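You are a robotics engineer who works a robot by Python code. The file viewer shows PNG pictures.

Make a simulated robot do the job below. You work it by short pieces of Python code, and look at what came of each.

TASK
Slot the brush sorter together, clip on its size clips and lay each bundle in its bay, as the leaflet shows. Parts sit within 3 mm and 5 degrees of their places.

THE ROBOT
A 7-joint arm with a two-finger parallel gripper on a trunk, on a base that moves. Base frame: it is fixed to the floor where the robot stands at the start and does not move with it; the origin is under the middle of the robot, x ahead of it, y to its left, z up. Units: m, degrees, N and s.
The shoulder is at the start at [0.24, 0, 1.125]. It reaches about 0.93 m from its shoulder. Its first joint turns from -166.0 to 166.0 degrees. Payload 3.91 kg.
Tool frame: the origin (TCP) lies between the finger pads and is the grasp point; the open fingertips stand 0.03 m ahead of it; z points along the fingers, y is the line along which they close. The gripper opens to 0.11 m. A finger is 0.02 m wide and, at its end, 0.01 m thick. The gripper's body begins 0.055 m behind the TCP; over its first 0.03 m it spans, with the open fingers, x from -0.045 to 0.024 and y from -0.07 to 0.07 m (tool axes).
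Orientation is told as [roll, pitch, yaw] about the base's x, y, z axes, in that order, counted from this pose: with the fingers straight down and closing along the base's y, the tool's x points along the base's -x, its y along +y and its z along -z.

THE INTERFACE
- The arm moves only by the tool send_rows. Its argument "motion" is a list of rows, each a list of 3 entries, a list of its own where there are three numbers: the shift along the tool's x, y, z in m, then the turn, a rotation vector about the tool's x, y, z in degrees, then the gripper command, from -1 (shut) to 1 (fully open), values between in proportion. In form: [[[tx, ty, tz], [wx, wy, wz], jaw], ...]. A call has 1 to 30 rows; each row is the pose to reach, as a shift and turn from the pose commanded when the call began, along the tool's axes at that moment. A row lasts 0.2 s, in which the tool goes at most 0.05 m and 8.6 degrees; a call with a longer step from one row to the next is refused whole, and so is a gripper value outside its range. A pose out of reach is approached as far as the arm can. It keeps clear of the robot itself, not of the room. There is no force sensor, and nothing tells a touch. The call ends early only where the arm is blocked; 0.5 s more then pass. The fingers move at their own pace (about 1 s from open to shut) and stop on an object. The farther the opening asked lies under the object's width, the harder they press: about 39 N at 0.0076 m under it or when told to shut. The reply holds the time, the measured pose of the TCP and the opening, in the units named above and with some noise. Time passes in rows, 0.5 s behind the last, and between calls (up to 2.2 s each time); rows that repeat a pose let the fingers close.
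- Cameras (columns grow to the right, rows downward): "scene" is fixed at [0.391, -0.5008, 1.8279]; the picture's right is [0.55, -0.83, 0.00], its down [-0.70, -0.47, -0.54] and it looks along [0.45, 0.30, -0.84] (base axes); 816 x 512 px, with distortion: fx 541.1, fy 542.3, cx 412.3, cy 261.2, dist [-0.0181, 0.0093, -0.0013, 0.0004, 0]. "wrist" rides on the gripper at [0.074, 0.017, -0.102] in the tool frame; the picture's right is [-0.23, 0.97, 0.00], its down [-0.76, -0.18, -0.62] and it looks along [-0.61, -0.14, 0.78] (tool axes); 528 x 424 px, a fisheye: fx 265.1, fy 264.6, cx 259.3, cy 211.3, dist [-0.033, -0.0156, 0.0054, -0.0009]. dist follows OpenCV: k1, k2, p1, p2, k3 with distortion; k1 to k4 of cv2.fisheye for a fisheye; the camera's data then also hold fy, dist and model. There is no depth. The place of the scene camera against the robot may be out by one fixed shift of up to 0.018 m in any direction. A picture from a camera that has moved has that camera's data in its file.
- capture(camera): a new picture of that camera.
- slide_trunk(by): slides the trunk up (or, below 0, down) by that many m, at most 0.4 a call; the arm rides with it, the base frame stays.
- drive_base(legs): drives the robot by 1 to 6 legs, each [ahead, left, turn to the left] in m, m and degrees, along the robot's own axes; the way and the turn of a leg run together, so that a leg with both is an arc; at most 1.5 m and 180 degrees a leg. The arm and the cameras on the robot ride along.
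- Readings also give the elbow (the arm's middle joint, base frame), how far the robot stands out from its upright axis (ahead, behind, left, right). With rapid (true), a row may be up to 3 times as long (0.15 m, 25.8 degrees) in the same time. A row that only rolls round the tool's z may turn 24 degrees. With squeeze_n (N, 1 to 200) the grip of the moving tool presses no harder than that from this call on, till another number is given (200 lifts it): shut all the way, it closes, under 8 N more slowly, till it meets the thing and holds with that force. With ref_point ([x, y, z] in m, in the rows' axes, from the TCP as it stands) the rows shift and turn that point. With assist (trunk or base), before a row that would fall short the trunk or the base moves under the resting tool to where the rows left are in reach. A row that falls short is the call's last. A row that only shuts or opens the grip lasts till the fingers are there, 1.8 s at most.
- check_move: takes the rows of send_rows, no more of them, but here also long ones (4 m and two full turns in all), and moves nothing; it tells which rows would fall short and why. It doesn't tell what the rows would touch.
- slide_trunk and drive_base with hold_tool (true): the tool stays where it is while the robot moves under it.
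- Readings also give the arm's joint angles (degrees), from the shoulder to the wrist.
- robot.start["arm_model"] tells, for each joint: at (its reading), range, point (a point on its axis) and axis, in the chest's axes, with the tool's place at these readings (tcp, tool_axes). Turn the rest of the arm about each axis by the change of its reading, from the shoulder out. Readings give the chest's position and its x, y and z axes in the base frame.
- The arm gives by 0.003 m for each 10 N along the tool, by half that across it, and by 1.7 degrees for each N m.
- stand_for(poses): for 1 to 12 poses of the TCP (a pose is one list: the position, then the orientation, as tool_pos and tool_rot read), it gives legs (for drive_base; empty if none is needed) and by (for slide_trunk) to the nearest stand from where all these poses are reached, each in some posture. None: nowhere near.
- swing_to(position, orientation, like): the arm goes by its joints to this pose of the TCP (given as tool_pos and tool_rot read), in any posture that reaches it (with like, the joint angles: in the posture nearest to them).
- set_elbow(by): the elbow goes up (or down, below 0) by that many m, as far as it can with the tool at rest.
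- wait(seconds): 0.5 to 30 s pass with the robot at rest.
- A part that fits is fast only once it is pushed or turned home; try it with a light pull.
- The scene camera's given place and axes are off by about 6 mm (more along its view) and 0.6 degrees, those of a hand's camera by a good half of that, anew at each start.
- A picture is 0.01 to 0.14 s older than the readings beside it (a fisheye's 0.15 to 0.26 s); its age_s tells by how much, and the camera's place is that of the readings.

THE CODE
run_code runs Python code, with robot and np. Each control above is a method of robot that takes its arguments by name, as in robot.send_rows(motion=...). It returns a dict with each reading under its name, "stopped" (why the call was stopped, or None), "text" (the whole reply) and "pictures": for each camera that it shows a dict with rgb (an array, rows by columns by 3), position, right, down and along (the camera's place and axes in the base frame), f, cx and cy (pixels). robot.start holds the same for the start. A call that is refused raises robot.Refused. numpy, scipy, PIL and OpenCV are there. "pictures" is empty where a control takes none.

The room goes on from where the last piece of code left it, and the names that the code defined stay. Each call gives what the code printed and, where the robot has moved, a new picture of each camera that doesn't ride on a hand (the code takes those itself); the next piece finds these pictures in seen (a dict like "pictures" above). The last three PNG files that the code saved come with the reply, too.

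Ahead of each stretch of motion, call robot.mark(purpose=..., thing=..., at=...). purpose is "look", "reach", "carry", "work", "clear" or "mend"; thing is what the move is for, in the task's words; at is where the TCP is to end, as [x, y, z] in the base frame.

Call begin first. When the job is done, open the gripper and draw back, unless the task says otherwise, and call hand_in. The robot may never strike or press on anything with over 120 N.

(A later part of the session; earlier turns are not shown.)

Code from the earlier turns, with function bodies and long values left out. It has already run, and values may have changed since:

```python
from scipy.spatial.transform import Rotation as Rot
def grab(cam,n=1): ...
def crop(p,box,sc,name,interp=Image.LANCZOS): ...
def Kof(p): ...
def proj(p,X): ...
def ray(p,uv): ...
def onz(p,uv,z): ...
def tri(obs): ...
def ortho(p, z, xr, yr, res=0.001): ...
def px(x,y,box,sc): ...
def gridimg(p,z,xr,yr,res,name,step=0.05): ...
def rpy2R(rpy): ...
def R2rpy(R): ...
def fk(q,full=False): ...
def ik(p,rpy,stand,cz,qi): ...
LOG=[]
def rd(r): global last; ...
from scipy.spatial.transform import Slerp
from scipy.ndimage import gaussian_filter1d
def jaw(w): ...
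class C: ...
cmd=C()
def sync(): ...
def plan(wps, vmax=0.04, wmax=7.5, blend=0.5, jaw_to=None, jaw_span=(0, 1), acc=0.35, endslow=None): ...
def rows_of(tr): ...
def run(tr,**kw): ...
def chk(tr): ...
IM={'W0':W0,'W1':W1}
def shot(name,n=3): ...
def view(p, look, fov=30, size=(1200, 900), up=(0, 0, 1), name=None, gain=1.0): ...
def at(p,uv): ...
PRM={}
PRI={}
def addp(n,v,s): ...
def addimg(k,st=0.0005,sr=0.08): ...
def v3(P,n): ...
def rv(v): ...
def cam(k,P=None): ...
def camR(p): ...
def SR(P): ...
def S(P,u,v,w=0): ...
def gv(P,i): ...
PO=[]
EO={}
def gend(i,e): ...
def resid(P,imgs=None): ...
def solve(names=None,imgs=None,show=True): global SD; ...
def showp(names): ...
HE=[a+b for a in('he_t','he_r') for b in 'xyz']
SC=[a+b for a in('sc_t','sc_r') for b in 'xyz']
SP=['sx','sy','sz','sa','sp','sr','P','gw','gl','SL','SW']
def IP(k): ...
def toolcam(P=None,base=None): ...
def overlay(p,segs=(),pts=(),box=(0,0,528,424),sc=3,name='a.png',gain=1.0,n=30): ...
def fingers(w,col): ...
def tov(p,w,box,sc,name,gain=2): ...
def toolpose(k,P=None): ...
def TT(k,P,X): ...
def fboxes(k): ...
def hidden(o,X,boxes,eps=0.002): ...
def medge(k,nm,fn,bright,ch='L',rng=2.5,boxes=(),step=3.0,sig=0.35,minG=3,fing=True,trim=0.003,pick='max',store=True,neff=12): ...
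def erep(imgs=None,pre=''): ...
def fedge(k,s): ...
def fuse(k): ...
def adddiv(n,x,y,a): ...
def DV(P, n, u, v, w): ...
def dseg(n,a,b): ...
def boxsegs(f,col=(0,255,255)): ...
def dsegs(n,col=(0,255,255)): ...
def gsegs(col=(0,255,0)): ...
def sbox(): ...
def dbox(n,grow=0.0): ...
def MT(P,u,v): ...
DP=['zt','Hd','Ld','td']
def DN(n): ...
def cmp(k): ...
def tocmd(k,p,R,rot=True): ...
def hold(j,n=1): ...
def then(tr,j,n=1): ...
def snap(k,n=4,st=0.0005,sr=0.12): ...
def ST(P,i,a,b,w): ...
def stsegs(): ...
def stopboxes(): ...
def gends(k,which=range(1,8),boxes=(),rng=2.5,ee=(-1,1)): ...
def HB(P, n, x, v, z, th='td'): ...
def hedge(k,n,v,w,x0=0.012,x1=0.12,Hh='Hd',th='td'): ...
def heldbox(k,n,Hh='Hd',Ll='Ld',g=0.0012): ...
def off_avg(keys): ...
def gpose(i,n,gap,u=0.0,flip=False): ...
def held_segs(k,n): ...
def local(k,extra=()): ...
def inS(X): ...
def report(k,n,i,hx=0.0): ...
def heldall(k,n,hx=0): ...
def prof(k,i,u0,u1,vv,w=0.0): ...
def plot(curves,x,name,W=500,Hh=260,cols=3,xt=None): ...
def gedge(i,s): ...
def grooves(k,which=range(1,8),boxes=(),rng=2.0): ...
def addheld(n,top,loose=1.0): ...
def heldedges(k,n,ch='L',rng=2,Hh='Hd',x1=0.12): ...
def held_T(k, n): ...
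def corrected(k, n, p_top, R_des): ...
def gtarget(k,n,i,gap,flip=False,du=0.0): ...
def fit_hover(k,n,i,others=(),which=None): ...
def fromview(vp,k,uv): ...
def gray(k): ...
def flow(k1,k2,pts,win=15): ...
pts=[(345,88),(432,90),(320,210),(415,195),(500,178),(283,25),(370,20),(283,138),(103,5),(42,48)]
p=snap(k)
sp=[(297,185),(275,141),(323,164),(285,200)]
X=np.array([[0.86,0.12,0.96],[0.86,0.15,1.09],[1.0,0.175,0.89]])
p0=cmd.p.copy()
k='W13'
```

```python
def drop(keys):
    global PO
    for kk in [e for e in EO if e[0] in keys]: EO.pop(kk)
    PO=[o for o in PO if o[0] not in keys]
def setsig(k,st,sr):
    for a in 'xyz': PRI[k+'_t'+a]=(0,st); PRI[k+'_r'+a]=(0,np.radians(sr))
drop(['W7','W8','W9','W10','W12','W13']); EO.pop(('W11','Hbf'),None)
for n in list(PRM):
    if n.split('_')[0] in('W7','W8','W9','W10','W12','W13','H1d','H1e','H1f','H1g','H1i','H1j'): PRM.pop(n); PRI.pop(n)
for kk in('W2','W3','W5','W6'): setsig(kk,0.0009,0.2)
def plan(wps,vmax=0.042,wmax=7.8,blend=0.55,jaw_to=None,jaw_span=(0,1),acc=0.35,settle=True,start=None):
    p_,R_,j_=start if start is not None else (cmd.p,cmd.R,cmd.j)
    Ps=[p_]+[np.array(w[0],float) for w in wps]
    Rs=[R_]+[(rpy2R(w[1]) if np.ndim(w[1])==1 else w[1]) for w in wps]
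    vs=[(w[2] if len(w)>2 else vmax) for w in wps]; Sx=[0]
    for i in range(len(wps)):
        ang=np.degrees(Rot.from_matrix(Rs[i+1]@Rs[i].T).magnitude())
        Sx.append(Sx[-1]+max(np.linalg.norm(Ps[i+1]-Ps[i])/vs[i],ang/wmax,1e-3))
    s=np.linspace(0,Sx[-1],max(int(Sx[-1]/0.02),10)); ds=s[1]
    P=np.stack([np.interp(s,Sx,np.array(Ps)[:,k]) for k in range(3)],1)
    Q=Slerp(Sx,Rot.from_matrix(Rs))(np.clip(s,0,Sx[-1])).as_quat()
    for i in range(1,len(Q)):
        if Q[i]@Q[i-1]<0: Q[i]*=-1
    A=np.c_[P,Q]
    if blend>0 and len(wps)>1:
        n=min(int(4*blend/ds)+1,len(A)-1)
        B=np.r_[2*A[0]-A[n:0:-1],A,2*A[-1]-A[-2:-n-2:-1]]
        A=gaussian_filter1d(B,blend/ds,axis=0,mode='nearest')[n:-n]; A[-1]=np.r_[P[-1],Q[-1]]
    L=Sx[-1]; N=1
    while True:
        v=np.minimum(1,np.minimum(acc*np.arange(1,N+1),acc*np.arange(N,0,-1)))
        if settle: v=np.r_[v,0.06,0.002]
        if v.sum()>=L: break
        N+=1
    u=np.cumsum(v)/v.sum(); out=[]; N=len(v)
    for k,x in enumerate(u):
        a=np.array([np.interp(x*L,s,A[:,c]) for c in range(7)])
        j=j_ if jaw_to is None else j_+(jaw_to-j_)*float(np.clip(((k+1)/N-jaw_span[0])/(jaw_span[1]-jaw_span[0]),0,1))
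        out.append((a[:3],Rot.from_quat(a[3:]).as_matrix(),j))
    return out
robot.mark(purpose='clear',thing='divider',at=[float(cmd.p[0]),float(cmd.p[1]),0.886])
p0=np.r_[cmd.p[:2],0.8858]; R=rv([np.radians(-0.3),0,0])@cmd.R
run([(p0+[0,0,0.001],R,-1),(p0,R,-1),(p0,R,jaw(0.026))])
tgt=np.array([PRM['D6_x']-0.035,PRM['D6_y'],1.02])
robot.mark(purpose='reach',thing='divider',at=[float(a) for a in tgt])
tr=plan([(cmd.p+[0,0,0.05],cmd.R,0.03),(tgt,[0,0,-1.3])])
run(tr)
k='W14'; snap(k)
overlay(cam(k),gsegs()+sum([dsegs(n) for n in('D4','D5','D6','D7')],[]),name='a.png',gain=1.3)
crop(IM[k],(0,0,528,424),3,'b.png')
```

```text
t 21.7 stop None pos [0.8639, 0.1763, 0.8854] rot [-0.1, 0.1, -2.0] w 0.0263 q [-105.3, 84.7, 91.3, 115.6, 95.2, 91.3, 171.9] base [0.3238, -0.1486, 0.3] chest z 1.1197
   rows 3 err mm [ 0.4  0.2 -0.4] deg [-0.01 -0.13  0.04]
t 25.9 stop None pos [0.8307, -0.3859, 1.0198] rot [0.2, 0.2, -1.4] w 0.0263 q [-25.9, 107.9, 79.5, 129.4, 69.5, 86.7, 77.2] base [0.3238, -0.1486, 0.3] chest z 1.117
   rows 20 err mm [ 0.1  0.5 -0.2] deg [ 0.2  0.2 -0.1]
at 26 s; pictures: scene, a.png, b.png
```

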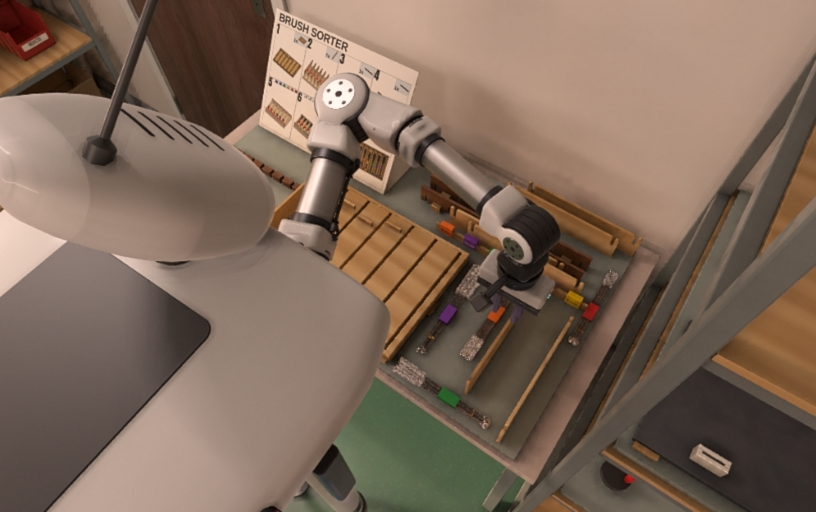

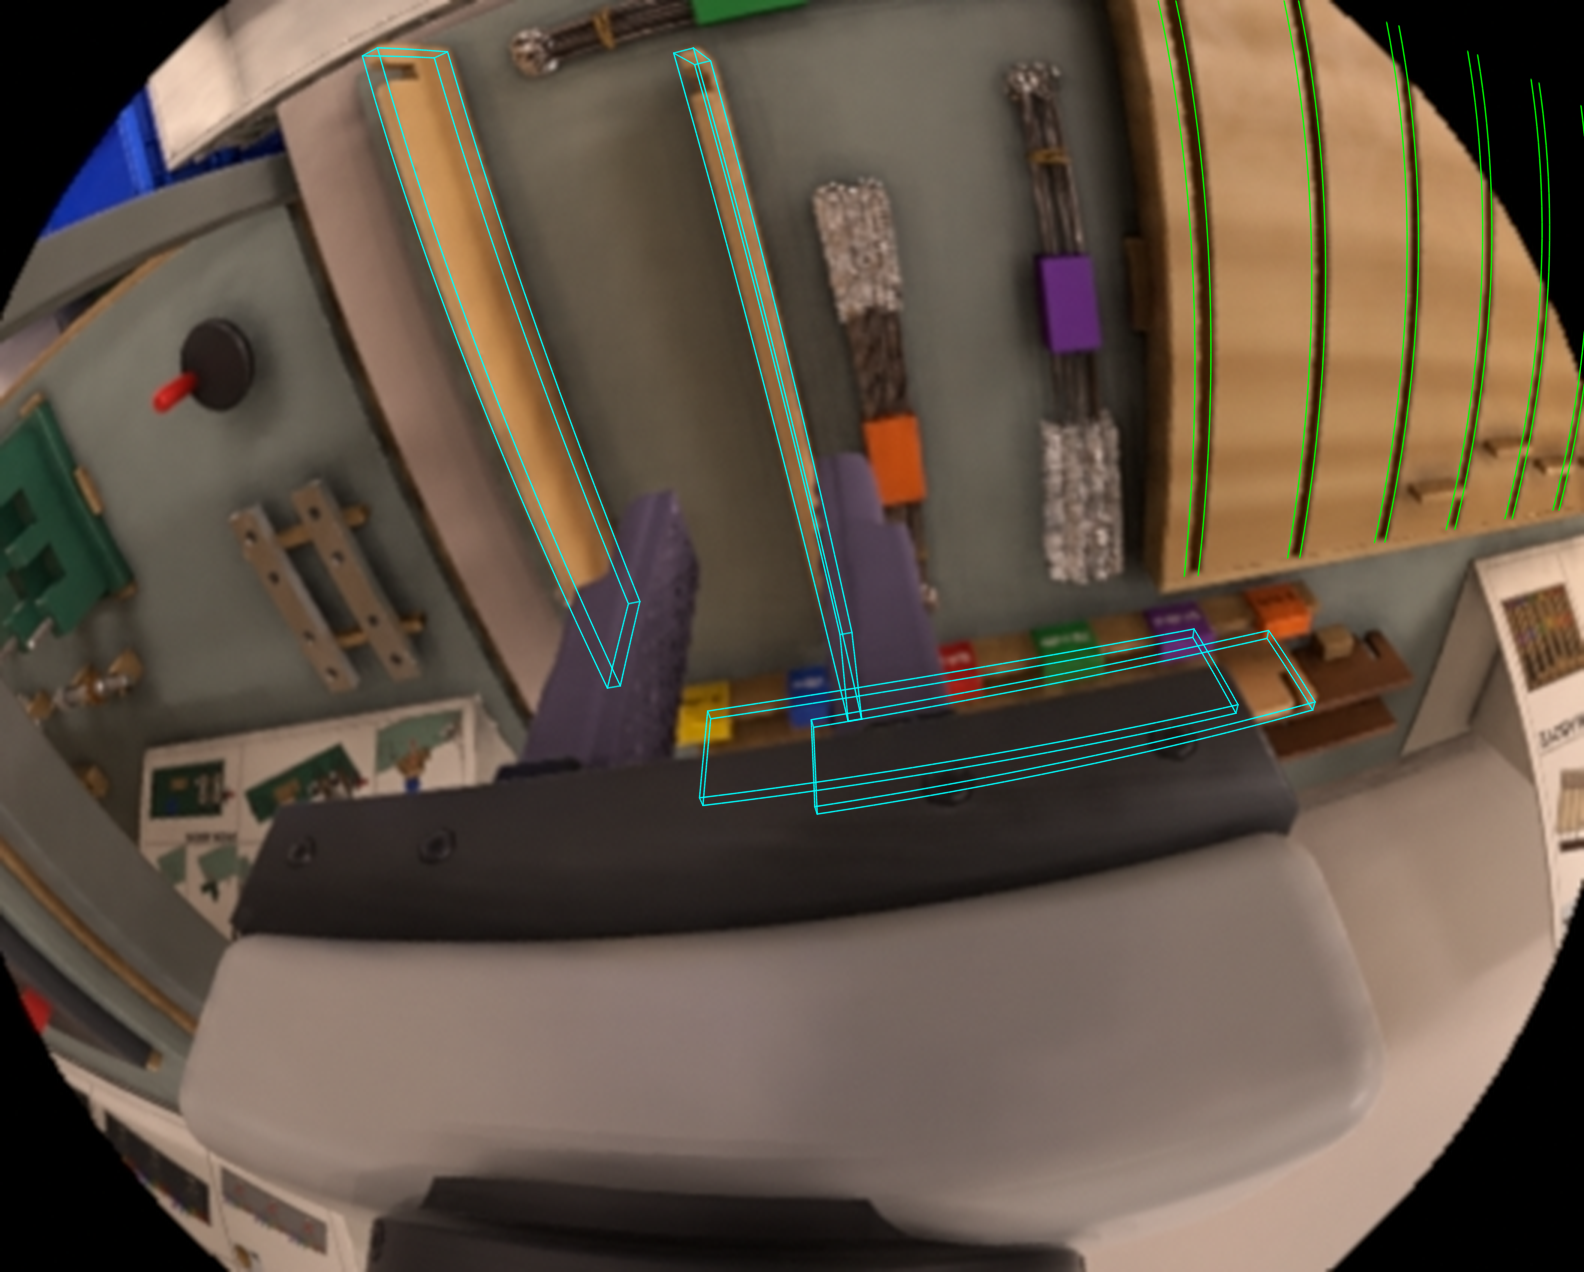

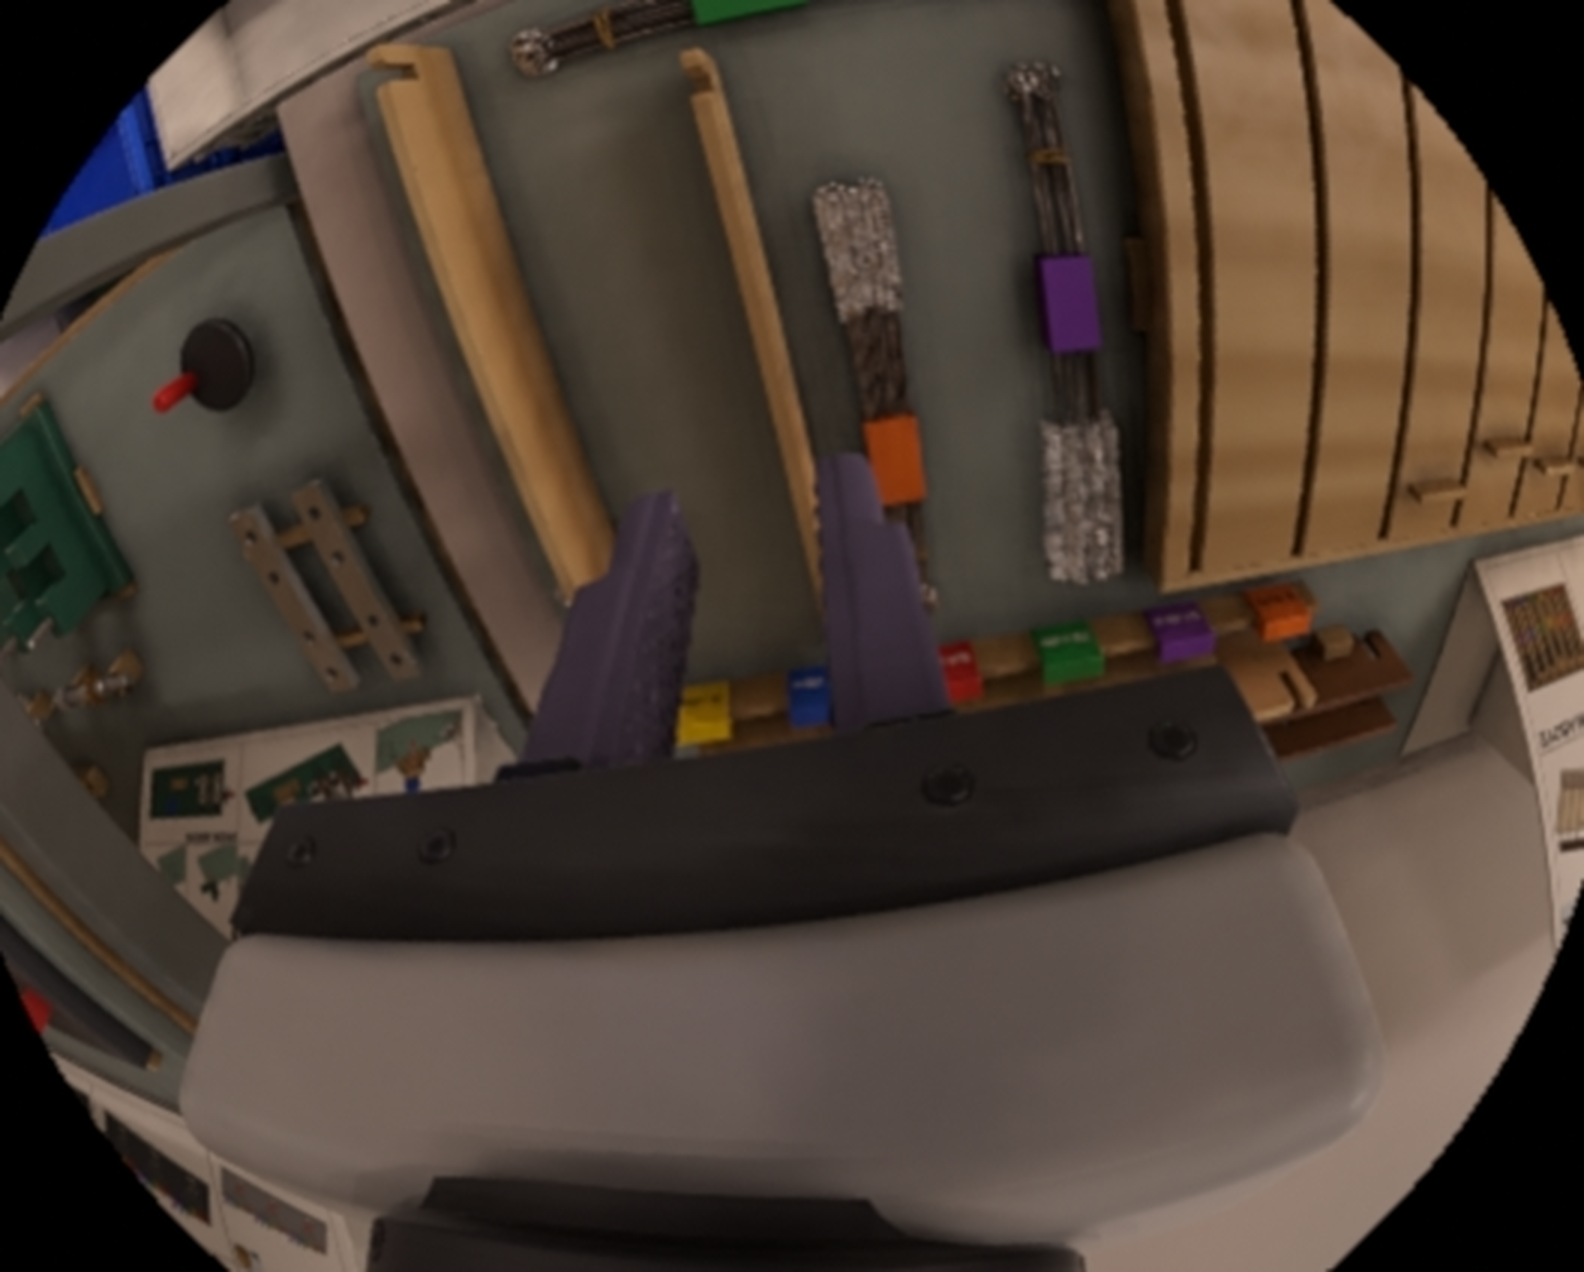

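```python
def dframe(n): return lambda P:(np.array([P[n+'_x'],P[n+'_y'],P['zt']+P['Hd']/2]),rv([0,0,P[n+'_a']]),np.array([P['Ld'],P['td'],P['Hd']])/2)
def sil(k,nm,fr,ch='W',rng=2.5,boxes=(),span=None,skip=(),bv=0.0013,sign=1,step=3,minG=3,sig=0.35,verbose=False,only=None):
    c,R,h=fr(PRM); o=(cam(k)['position']-c)@R; out={}
    for kk in [e for e in EO if e[0]==k and e[1].startswith(nm+':')]: EO.pop(kk)
    for ax in range(3):
        a,b=[x for x in range(3) if x!=ax]
        for sa in(-1,1):
            for sb in(-1,1):
                tag='%s%+d%+d'%('uvw'[ax],sa,sb)
                if tag in skip or 'uvw'[ax] in skip or (only and tag not in only): continue
                va=sa*o[a]>h[a]; vb=sb*o[b]>h[b]
                if va==vb: continue
                # which bevel line is outermost
                best=None
                for da,db in((bv,0),(0,bv)):
                    q=np.array([sa*(h[a]-da),sb*(h[b]-db)]); oo=np.array([o[a],o[b]]); d=q-oo
                    nrm=np.array([-d[1],d[0]])/np.linalg.norm(d); nrm*=np.sign(nrm@q)
                    cen=-oo; ang=abs(np.arctan2(cen[0]*d[1]-cen[1]*d[0],cen@d))
                    if best is None or ang>best[0]: best=(ang,da,db,nrm)
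                _,da,db,nrm=best
                lo,hi=(span or {}).get(tag,(span or {}).get('uvw'[ax],(-1,1)))
                def fn(P,ax=ax,a=a,b=b,sa=sa,sb=sb,da=da,db=db,lo=lo,hi=hi):
                    c,R,h=fr(P); X=np.zeros((2,3)); X[:,a]=sa*(h[a]-da); X[:,b]=sb*(h[b]-db); X[:,ax]=[lo*h[ax],hi*h[ax]]
                    X=c+X@R.T; return X[0],X[1]
                inw=np.zeros(3); inw[a],inw[b]=-nrm
                short=h[ax]<0.005
                r_=medge(k,nm+':'+tag,fn,sign*(R@inw),ch,rng,boxes,step=(step if ax==0 else (0.8 if short else 2)),trim=0.002 if short else 0.003,minG=minG,sig=sig,neff=12 if not short else 1)
                if r_: out[tag]=r_
    if verbose: print(k,nm,out)
    return out
DSPAN={'u-1+1':(-.86,.86),'u+1+1':(-.86,.86),'w':(-.85,.75)}
def frsegs(fr,col=(0,255,255)):
    c,R,h=fr(PRM); return boxsegs(lambda u,v,w:c+R@(h*[u,v,2*w-1]),col)
# rough rails and clip rail as occluders
addp('Hr',0.052,0.004); addp('Lr',0.424,0.006); addp('tr',0.006,0.0005)
for n,x,y in(('R1',1.0885,-0.2555),('R2',1.128,-0.2555)): adddiv(n,x,y,88.4)
def rframe(n): return lambda P:(np.array([P[n+'_x'],P[n+'_y'],P['zt']+P['Hr']/2]),rv([0,0,P[n+'_a']]),np.array([P['Lr'],P['tr'],P['Hr']])/2)
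CLB=[(np.array([1.021,-0.32,0.833]),rv([0,0,np.radians(88.4)]),np.array([0.20,0.010,0.02]))]
present=['D2','D3','D4','D5','D6','D7']
def others(n,grow=0.0015):
    B=[dframe(m)(PRM) for m in present if m!=n]+[rframe(m)(PRM) for m in('R1','R2') if m!=n]
    return [(c,R,h+grow) for c,R,h in B]+sbox()+CLB
for kk in [e for e in EO if e[1].startswith('D1')]: EO.pop(kk)
PO=[o for o in PO if not(o[0]=='W2' and o[3]==0.8 and abs(o[2][0]-332.9)<0.2)]
addp('Hd',0.0655,0.01); addp('zt',0.8135,0.01); addp('Ld',0.280,0.005)
k='W14'
for it in range(2): grooves(k,range(3,8),rng=3); gends(k,range(3,8),rng=3); local(k)
for n in present: PRM[n+'_x']+=0.0005
for it in range(3):
    r_=[3,2,1.5][it]; v=it==2
    for kk in('W1','W2','W3'): sil(kk,'D1',dframe('D1'),rng=r_,boxes=sbox(),span=dict(DSPAN,**{'w+1+1':(-.85,-.1),'w+1-1':(-.85,-.1)}),skip=('v',),verbose=v)
    sil('S0','D1',dframe('D1'),rng=1.5,boxes=sbox(),span=DSPAN,skip=('v',),verbose=v)
    for n in('D6','D7'):
        for kk in('W14','S0','W1'): sil(kk,n,dframe(n),rng=r_ if kk!='S0' else 1.5,boxes=others(n),span=DSPAN,skip=('v+1+1','v-1+1'),verbose=v)
    solve([n for n in PRM if n.split('_')[0] not in('R1','R2','D2','D3','D4','D5')])
for g in (HE,SC,SP+['gb'],DP,DN('D1')+DN('D6')+DN('D7')): showp(g)
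cmp('W14'); erep(pre='D')
overlay(cam(k),dsegs('D6')+dsegs('D7'),box=(110,0,290,130),sc=8,name='a.png',gain=1.3)
```

```text
cost 329.5 n 6379
cost 321.4 n 6379
W1 D1 {'u-1+1': (37, -0.02, 0.16), 'w-1+1': (8, -0.06, 0.17)}
W2 D1 {'u-1+1': (77, -0.16, 0.24), 'u+1-1': (10, -0.11, 0.1), 'w-1+1': (15, -0.04, 0.13)}
W3 D1 {'u-1+1': (78, -0.13, 0.15), 'u+1-1': (47, -0.17, 0.11)}
S0 D1 {'u-1+1': (30, -0.09, 0.13), 'u+1-1': (4, 0.04, 0.13), 'w-1-1': (7, 0.24, 0.16), 'w+1+1': (7, -0.12, 0.28)}
W14 D6 {'u-1+1': (46, -0.06, 0.07), 'u+1-1': (42, 0.02, 0.09), 'w-1+1': (3, -0.19, 0.19)}
S0 D6 {'u-1-1': (38, -0.06, 0.22), 'u+1+1': (36, 0.02, 0.07), 'v-1-1': (2, -0.06, 0.01), 'w-1+1': (5, 0.01, 0.02), 'w+1-1': (4, -0.07, 0.22)}
W1 D6 {'u-1+1': (35, 0.56, 0.32), 'u+1-1': (39, -0.0, 0.17), 'w-1-1': (9, 0.03, 0.04), 'w+1+1': (8, -0.07, 0.14)}
W14 D7 {'u-1+1': (56, -0.03, 0.1), 'u+1-1': (55, -0.05, 0.14), 'w-1+1': (9, 0.0, 0.16)}
S0 D7 {'u-1-1': (43, 0.12, 0.11), 'u+1+1': (39, -0.0, 0.07), 'v-1-1': (2, -0.29, 0.04), 'w-1+1': (4, 0.12, 0.05), 'w+1-1': (6, -0.08, 0.14)}
W1 D7 {'u-1+1': (30, -0.11, 0.19), 'u+1-1': (6, 0.12, 0.21), 'w-1+1': (6, 0.21, 0.12), 'w+1+1': (8, 0.04, 0.18)}
cost 319.0 n 6379
he_tx=4.12(0.18)  he_ty=3.72(0.53)  he_tz=-10.42(0.58)  he_rx=0.09(0.07)  he_ry=0.13(0.06)  he_rz=-0.39(0.05)  
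sc_tx=-14.03(2.37)  sc_ty=5.04(1.61)  sc_tz=16.98(1.87)  sc_rx=-0.08(0.10)  sc_ry=-0.05(0.10)  sc_rz=0.26(0.07)  
sx=857.00(0.42)  sy=-15.64(0.30)  sz=841.21(0.77)  sa=-1.90(0.06)  sp=0.01(0.05)  sr=-0.03(0.04)  P=64.11(0.07)  gw=6.12(0.06)  gl=281.85(0.40)  SL=298.00(20.00)  SW=420.00(20.00)  gb=1.30(0.06)  
zt=816.03(0.85)  Hd=64.84(0.27)  Ld=281.38(0.46)  td=6.14(0.09)  
D1_x=1027.00(0.45)  D1_y=101.50(0.42)  D1_a=87.88(0.09)  D6_x=867.96(0.68)  D6_y=-386.67(0.56)  D6_a=-1.72(0.09)  D7_x=821.86(0.74)  D7_y=-483.54(0.69)  D7_a=-1.74(0.09)  
W14 fit [ 0.8317 -0.3857  1.0194] [ 0.17  0.05 -1.31] | read [-1.  -0.2  0.4] [ 0.03  0.15 -0.09] | cmd [-1.1 -0.8  0.6] [-0.17 -0.05  0.01]
W1/D1:u-1+1 n37 0.02±0.16 | W1/D1:w-1+1 n8 0.06±0.17 | W2/D1:u-1+1 n77 0.16±0.24 | W2/D1:u+1-1 n10 -0.11±0.10 | W2/D1:w-1+1 n15 0.04±0.14 | W3/D1:u-1+1 n78 0.12±0.14 | W3/D1:u+1-1 n47 -0.15±0.10 | S0/D1:u-1+1 n30 0.09±0.13 | S0/D1:u+1-1 n4 0.04±0.13 | S0/D1:w-1-1 n7 -0.24±0.16 | S0/D1:w+1+1 n7 -0.11±0.27 | W14/D6:u-1+1 n46 0.07±0.07 | W14/D6:u+1-1 n42 0.02±0.09 | W14/D6:w-1+1 n3 0.19±0.19 | S0/D6:u-1-1 n38 0.06±0.21 | S0/D6:u+1+1 n36 0.01±0.06 | S0/D6:v-1-1 n2 -0.06±0.01 | S0/D6:w-1+1 n5 0.01±0.02 | S0/D6:w+1-1 n4 0.05±0.21 | W1/D6:u-1+1 n35 -0.58±0.32 | W1/D6:u+1-1 n39 0.00±0.17 | W1/D6:w-1-1 n9 -0.03±0.04 | W1/D6:w+1+1 n8 -0.07±0.15 | W14/D7:u-1+1 n56 0.03±0.10 | W14/D7:u+1-1 n55 -0.05±0.13 | W14/D7:w-1+1 n9 0.00±0.17 | S0/D7:u-1-1 n43 -0.11±0.10 | S0/D7:u+1+1 n39 -0.00±0.07 | S0/D7:v-1-1 n2 -0.26±0.03 | S0/D7:w-1+1 n4 0.11±0.05 | S0/D7:w+1-1 n6 0.08±0.13 | W1/D7:u-1+1 n30 0.12±0.20 | W1/D7:u+1-1 n6 0.14±0.22 | W1/D7:w-1+1 n6 -0.22±0.13 | W1/D7:w+1+1 n8 0.05±0.18 |
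at 26 s; pictures: a.png
```

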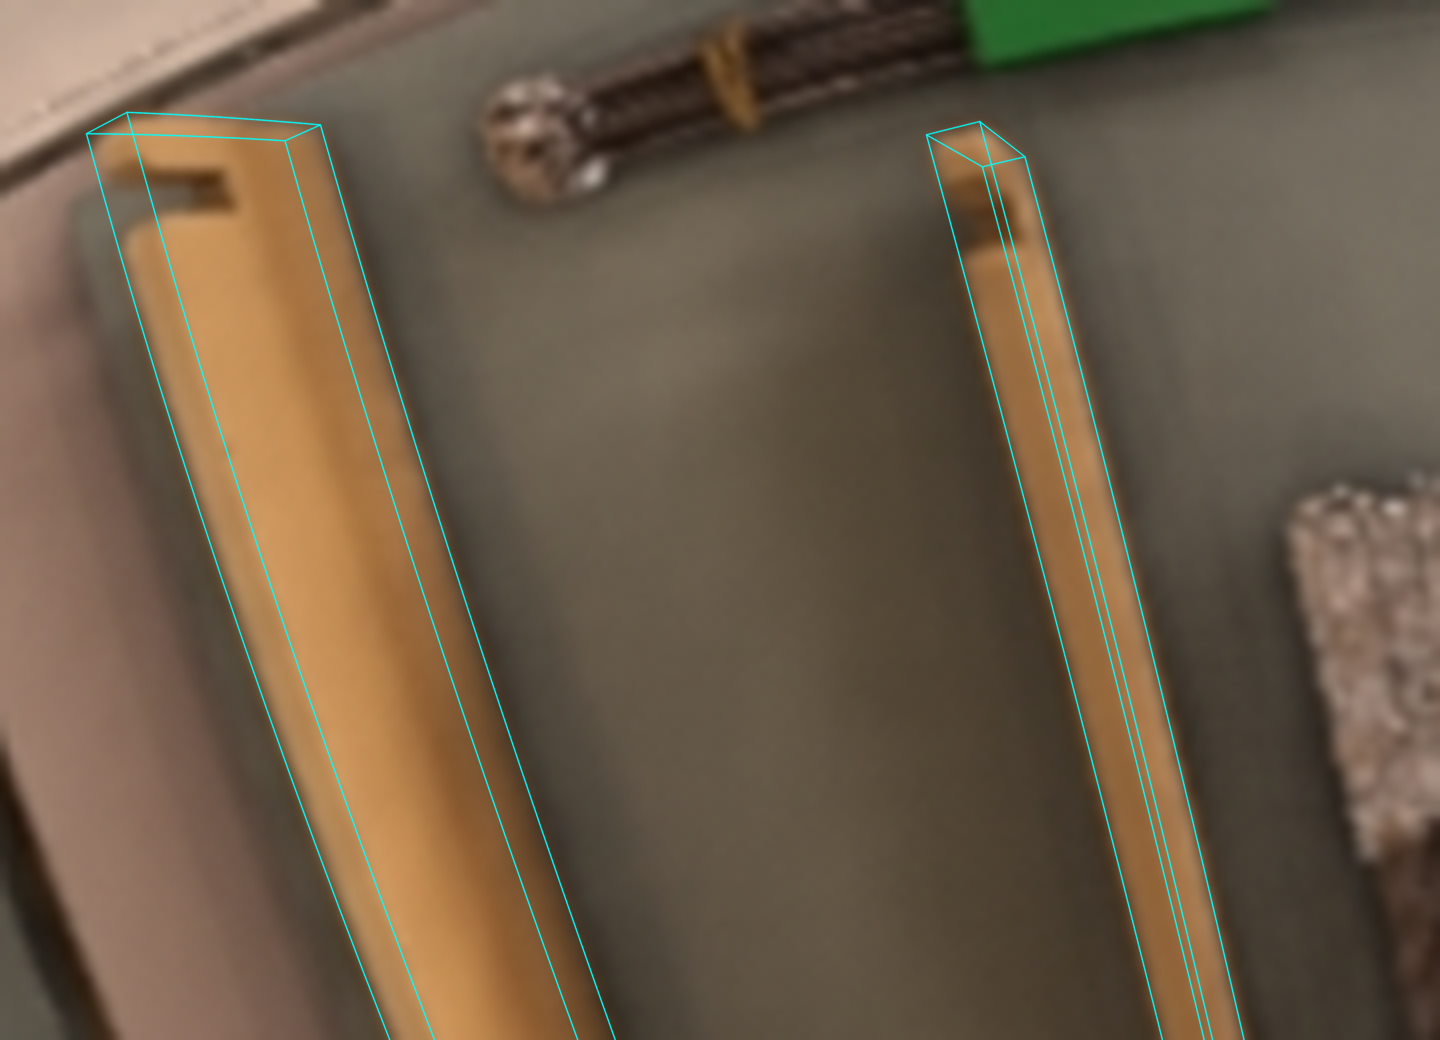

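```python
ZG=0.8735
def pick_div(n,k,yaw_off=0,du=0.0,opening=0.022,z=None,pre=0.045,side=0.0):
    g=DV(PRM,n,du/(PRM['Ld']/2),0,1); g[2]=ZG if z is None else z
    a=PRM[n+'_a']; g=g+side*np.array([-np.sin(a),np.cos(a),0])
    pc,Rc_=tocmd(k,g,rpy2R([0,0,np.degrees(a)+yaw_off]))
    print('target',pc,R2rpy(Rc_))
    robot.mark(purpose='reach',thing='divider',at=[float(x) for x in pc])
    tr=plan([(pc+[0,0,pre+0.015],Rc_,0.04),(pc,Rc_,0.025)],jaw_to=jaw(opening),jaw_span=(0,0.5),settle=False)
    return run(then(tr,-1))
pick_div('D6','W14',opening=0.026)
k='W15'; snap(k)
overlay(cam(k),gsegs()+dsegs('D6')+dsegs('D7'),name='a.png',gain=1.3)
```

```text
target [ 0.8668 -0.3874  0.8741] [-0.1728 -0.052  -1.7028]
t 28.6 stop None pos [0.8662, -0.3854, 0.8723] rot [0.0, -0.1, -2.0] w 0.0054 q [-23.7, 97.8, 100.7, 127.1, 90.2, 76.7, 79.5] base [0.3238, -0.1486, 0.3] chest z 1.117
   rows 8 err mm [-0.6  2.  -1.8] deg [ 0.17 -0.05 -0.3 ]
at 29 s; pictures: scene, a.png
```

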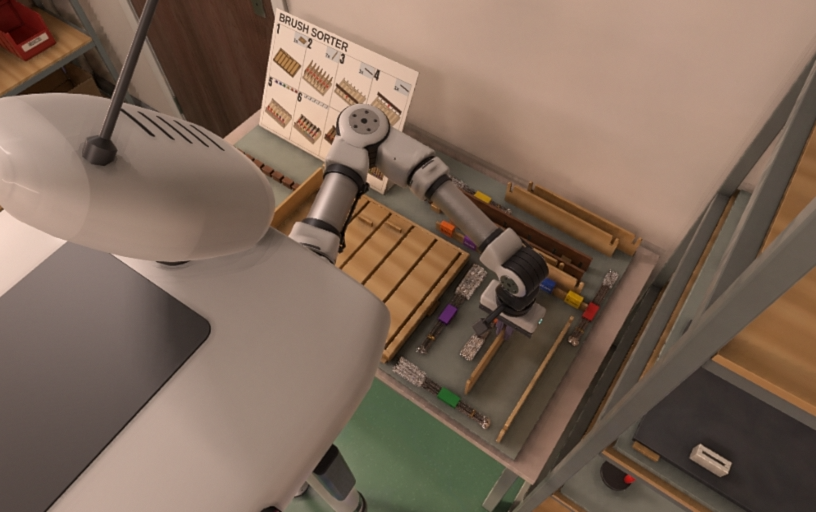

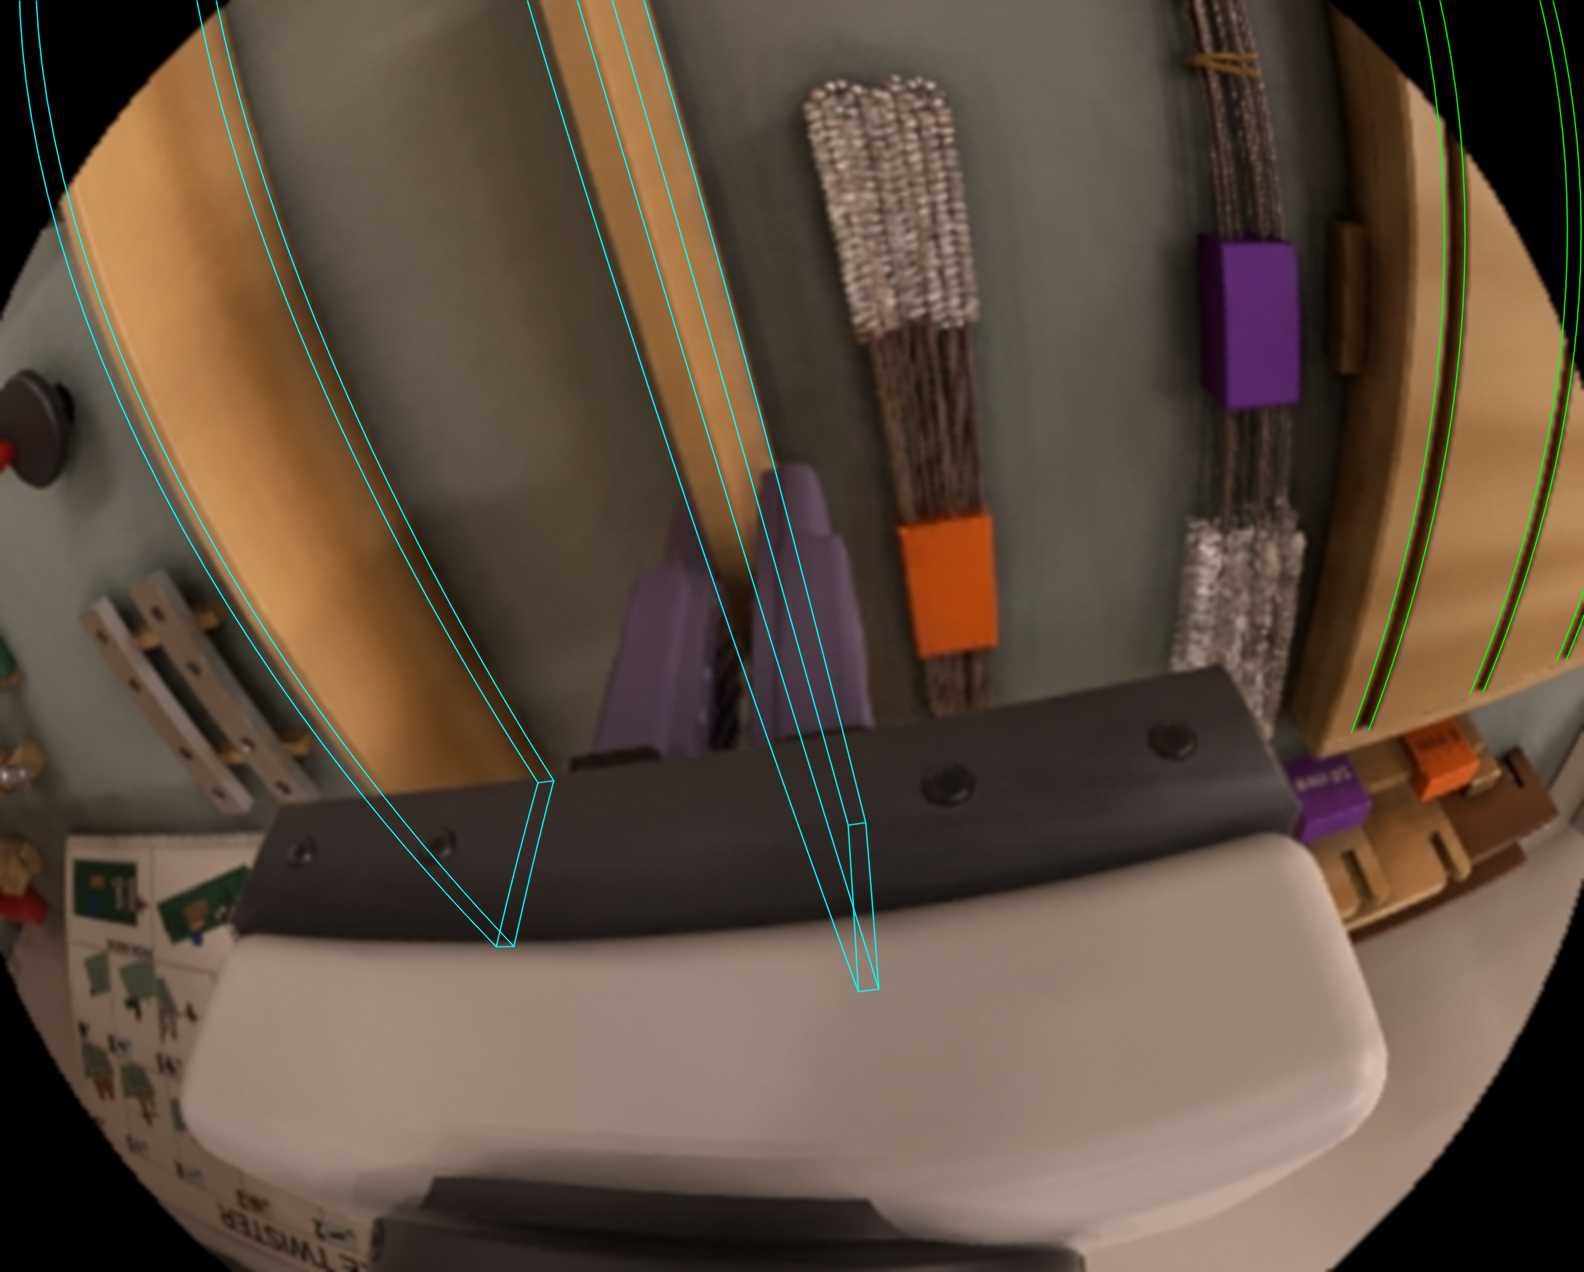

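```python
o=(0,0)
def t3(*obs): return tri([(cam(k),px(x,y,o,3)) for k,x,y in obs])
for nm,a,b in [('pur near L',(1042,259),(1221,241)),('pur near R',(1091,256),(1294,243)),('pur far R',(1101,348),(1299,403)),('pur far L',(1053,352),(1232,410)),('or near L',(866,421),(898,526)),('or near R',(917,415),(990,513)),('or far R',(925,498),(998,645)),('or far L',(877,505),(922,658))]:
    print(nm,t3(('W14',*a),('W15',*b)))
```

```text
pur near L (array([ 0.8308, -0.2761,  0.8323]), [array([-0.1, -0.6]), array([0.2, 1.1])])
pur near R (array([ 0.8324, -0.2546,  0.8304]), [array([-0.1, -0.6]), array([0.2, 1.1])])
pur far R (array([ 0.8723, -0.2547,  0.8321]), [array([ 0.1, -0.6]), array([-0.2,  1. ])])
pur far L (array([ 0.8696, -0.2773,  0.8361]), [array([ 0.2, -0.6]), array([-0.3,  1. ])])
or near L (array([ 0.8931, -0.3582,  0.8191]), [array([-0.,  0.]), array([ 0.1, -0. ])])
or near R (array([ 0.8946, -0.3357,  0.8196]), [array([ 0.3, -0.2]), array([-0.6,  0.4])])
or far R (array([ 0.9331, -0.3387,  0.8242]), [array([ 0.6, -0.3]), array([-1. ,  0.4])])
or far L (array([ 0.9318, -0.3601,  0.8245]), [array([ 0.9, -0.2]), array([-1.4,  0.3])])
at 29 s; pictures: none, as the robot has not moved
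```

```python
COL={'purple':[0.5,-1,0.6],'orange':[1,-0.5,-0.5],'red':[1,-1,0],'green':[-1,1,0],'blue':[-1,0,1],'yellow':[0.5,0.5,-1]}
addp('bL',0.040,0.002)
def addsleeve(n,x,y,a,w=0.022,h=0.016,z=0.833):
    adddiv(n,x,y,a); addp(n+'_zt',z,0.006); addp(n+'_w',w,0.004); addp(n+'_hh',h,0.004)
def bframe(n): return lambda P:(np.array([P[n+'_x'],P[n+'_y'],P[n+'_zt']-P[n+'_hh']/2]),rv([0,0,P[n+'_a']]),np.array([P['bL'],P[n+'_w'],P[n+'_hh']])/2)
addsleeve('purple',0.851,-0.2658,-1.0,z=0.833,h=0.014); addsleeve('orange',0.909,-0.349,178.3,z=0.829,h=0.012)
overlay(cam('W15'),frsegs(bframe('purple'))+frsegs(bframe('orange')),box=(280,60,450,230),sc=6,name='a.png',gain=1.3)
overlay(cam('W14'),frsegs(bframe('purple'))+frsegs(bframe('orange')),box=(270,70,380,180),sc=8,name='b.png',gain=1.3)
overlay(cam('S0'),frsegs(bframe('purple'))+frsegs(bframe('orange')),box=(425,290,520,340),sc=12,name='c.png',gain=1.3)
```

```text
at 29 s; pictures: a.png, b.png, c.png
```

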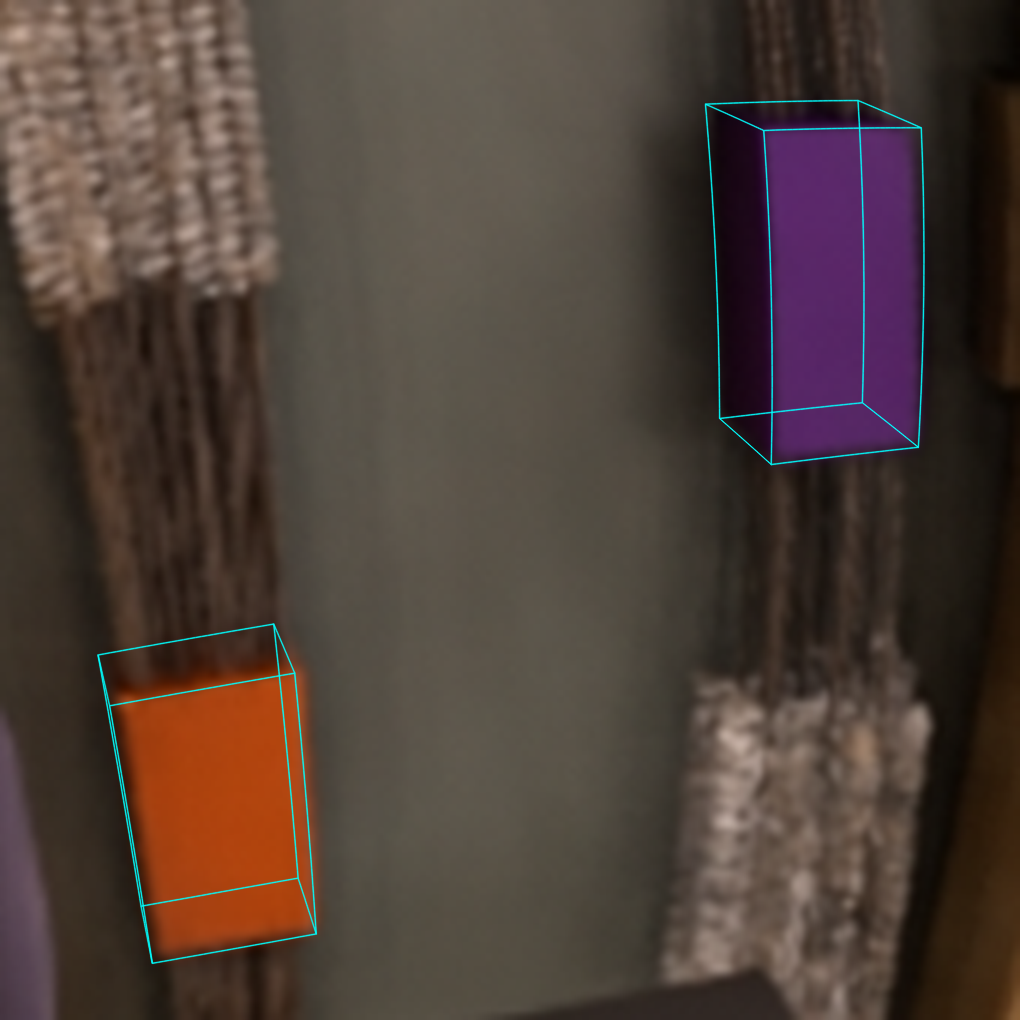

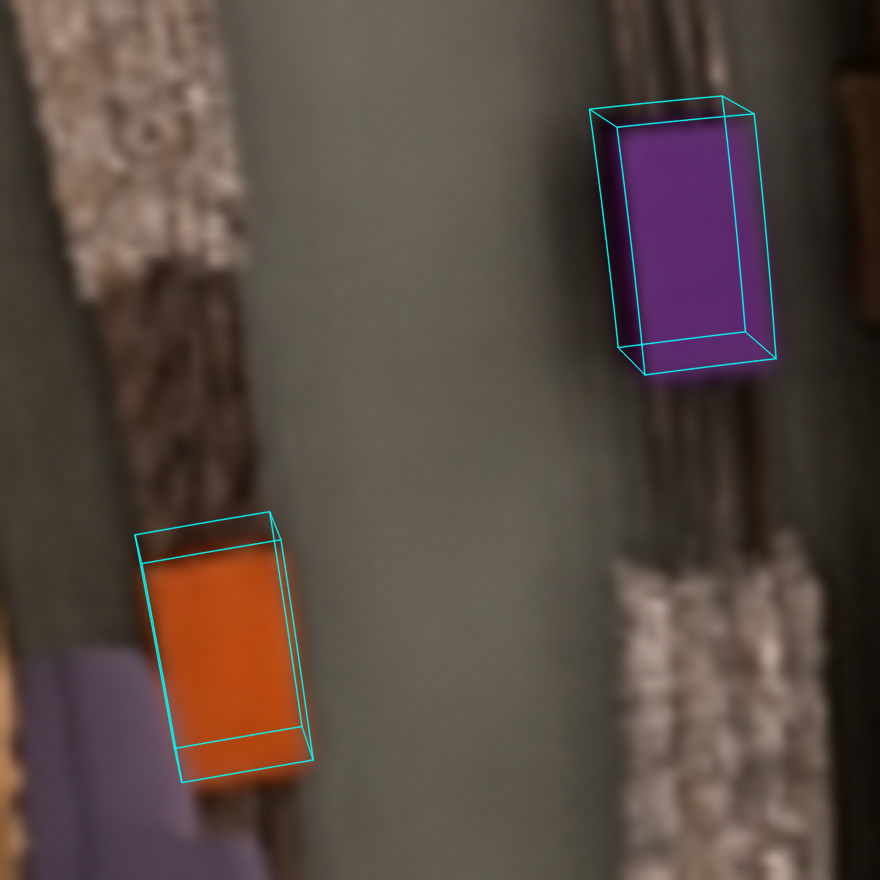

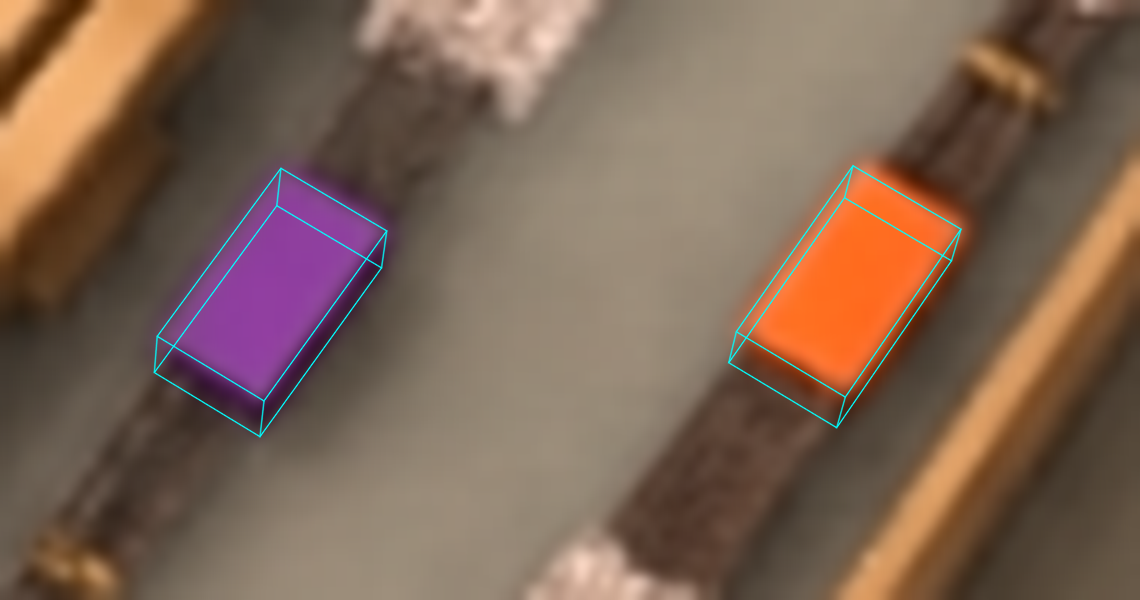

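```python
def toprect(k,nm,fr,ch,rng=2.5,boxes=(),sig=0.35,skip=(),verbose=False,minG=3):
    c,R,h=fr(PRM); out={}
    for ax in(0,1):
        for s in(-1,1):
            tag='t%s%+d'%('uv'[ax],s)
            if tag in skip: continue
            def fn(P,ax=ax,s=s):
                c,R,h=fr(P); X=np.zeros((2,3)); X[:,2]=h[2]; X[:,1-ax]=s*h[1-ax]; X[:,ax]=[-h[ax],h[ax]]; X=c+X@R.T; return X[0],X[1]
            out[tag]=medge(k,nm+':'+tag,fn,-s*R[:,1-ax],ch,rng,boxes,step=1.5,trim=0.003,sig=sig,minG=minG,neff=4)
    if verbose: print(k,nm,out)
def BN(n): return DN(n)+[n+'_zt',n+'_w']
SCH={'purple':[0.6,-0.6,0.6],'orange':[1,0,-0.6],'red':[1,-0.6,-0.3],'green':[-0.6,1,-0.2],'blue':[-0.6,0,1],'yellow':[0.5,0.5,-0.9]}
k='W15'
def free(excl=('R1','R2','D2','D3','D4','D5')): return [n for n in PRM if n.split('_')[0] not in excl]
for it in range(3):
    r_=[3,2,1.5][it]
    grooves(k,(6,7),rng=r_); gends(k,(6,7),rng=r_)
    sil(k,'D7',dframe('D7'),rng=r_,boxes=others('D7'),span=DSPAN,skip=('v',))
    for n in('purple','orange'):
        for kk in('W14','W15','S0','W1'): toprect(kk,n,bframe(n),SCH[n],r_ if kk[0]=='W' else 1.5,boxes=sbox(),sig=0.35 if kk in('W14','W15') else 0.5)
    solve(IP('W15')+IP('W14')+BN('purple')+BN('orange')+['bL']+DN('D6')+DN('D7'))
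solve(free())
for g in (HE,SP+['gb'],DP,DN('D6')+DN('D7'),BN('purple'),BN('orange')+['bL']): showp(g)
cmp('W14'); cmp('W15'); erep(['W15']); 
t,R=toolpose('W15'); print('divider top centre in tool',R.T@(DV(PRM,'D6',0,0,1)-t))
t,R=toolpose('W4'); print('D1 top centre in tool',R.T@(DV(PRM,'D1',0,0,1)-t))
for kk in('W4','W5','W6','W11'): cmp(kk)
```

```text
cost 312.3 n 6984
cost 312.1 n 6980
cost 308.9 n 6979
cost 340.2 n 7091
he_tx=4.27(0.16)  he_ty=4.09(0.51)  he_tz=-10.47(0.57)  he_rx=0.11(0.07)  he_ry=0.10(0.05)  he_rz=-0.37(0.05)  
sx=856.86(0.39)  sy=-15.30(0.26)  sz=841.69(0.72)  sa=-1.94(0.06)  sp=0.03(0.04)  sr=-0.02(0.04)  P=64.04(0.06)  gw=6.13(0.06)  gl=281.44(0.36)  SL=298.00(20.00)  SW=420.00(20.00)  gb=1.28(0.06)  
zt=816.22(0.78)  Hd=65.02(0.20)  Ld=281.12(0.42)  td=6.14(0.09)  
D6_x=867.61(0.59)  D6_y=-386.01(0.42)  D6_a=-1.75(0.08)  D7_x=821.50(0.64)  D7_y=-482.70(0.52)  D7_a=-1.80(0.08)  
purple_x=853.07(0.49)  purple_y=-264.48(0.37)  purple_a=-0.25(0.44)  purple_zt=829.20(0.78)  purple_w=21.66(0.18)  
orange_x=910.97(0.63)  orange_y=-348.93(0.39)  orange_a=177.56(0.45)  orange_zt=826.90(0.90)  orange_w=21.87(0.19)  bL=40.73(0.15)  
W14 fit [ 0.8314 -0.3853  1.0191] [ 0.25  0.09 -1.33] | read [-0.7 -0.6  0.7] [-0.04  0.11 -0.07] | cmd [-0.8 -1.2  0.9] [-0.25 -0.09  0.03]
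W15 fit [ 0.867  -0.3868  0.8725] [-0.23 -0.12 -1.95] | read [-0.8  1.4 -0.2] [ 0.23  0.01 -0.05] | cmd [-0.2 -0.7  1.6] [0.06 0.07 0.25]
W15/g6-1 n30 -0.35±0.03 | W15/g6+1 n26 0.21±0.07 | W15/g7-1 n60 -0.04±0.09 | W15/g7+1 n56 -0.08±0.12 | W15/e6+1 n3 -0.51±0.02 | W15/e7+1 n3 -0.79±0.07 | W15/D7:u-1+1 n66 0.02±0.11 | W15/D7:u+1-1 n86 -0.09±0.17 | W15/purple:tu-1 n32 0.04±0.06 | W15/purple:tu+1 n31 -0.04±0.32 | W15/purple:tv-1 n13 -0.19±0.23 | W15/purple:tv+1 n12 0.04±0.06 | W15/orange:tu-1 n25 -0.11±0.12 | W15/orange:tu+1 n25 0.03±0.12 | W15/orange:tv-1 n14 0.14±0.09 | W15/orange:tv+1 n15 -0.21±0.12 | 
divider top centre in tool [-0.0006  0.0007 -0.0087]
D1 top centre in tool [-0.0005 -0.0006 -0.0078]
W4 fit [1.0261 0.1011 0.8734] [ 0.26 -0.05 88.09] | read [1.4 0.8 1.1] [ 0.05 -0.16 -0.09] | cmd [ 0.6 -0.2  1.1] [ 0.05 -0.37 -0.03]
W5 fit [0.8634 0.1768 0.9036] [-0.21 -0.27 -1.36] | read [-0.7  1.  -0.7] [ 0.11  0.07 -0.14] | cmd [-0.  -0.2  0.5] [ 0.24  0.26 -0.24]
W6 fit [0.864  0.1768 0.8983] [ 0.34  0.06 -1.87] | read [-1.4  0.9 -0.1] [-0.04  0.04 -0.13] | cmd [-0.5 -0.3  0.8] [-0.13  0.19 -0.17]
W11 fit [0.8634 0.1769 0.8887] [ 0.35  0.16 -1.94] | read [-0.4 -0.3 -0.1] [-0.05  0.04 -0.16] | cmd [ 0.1 -0.9  0.8] [-0.14  0.09 -0.1 ]
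at 29 s; pictures: none, as the robot has not moved
```

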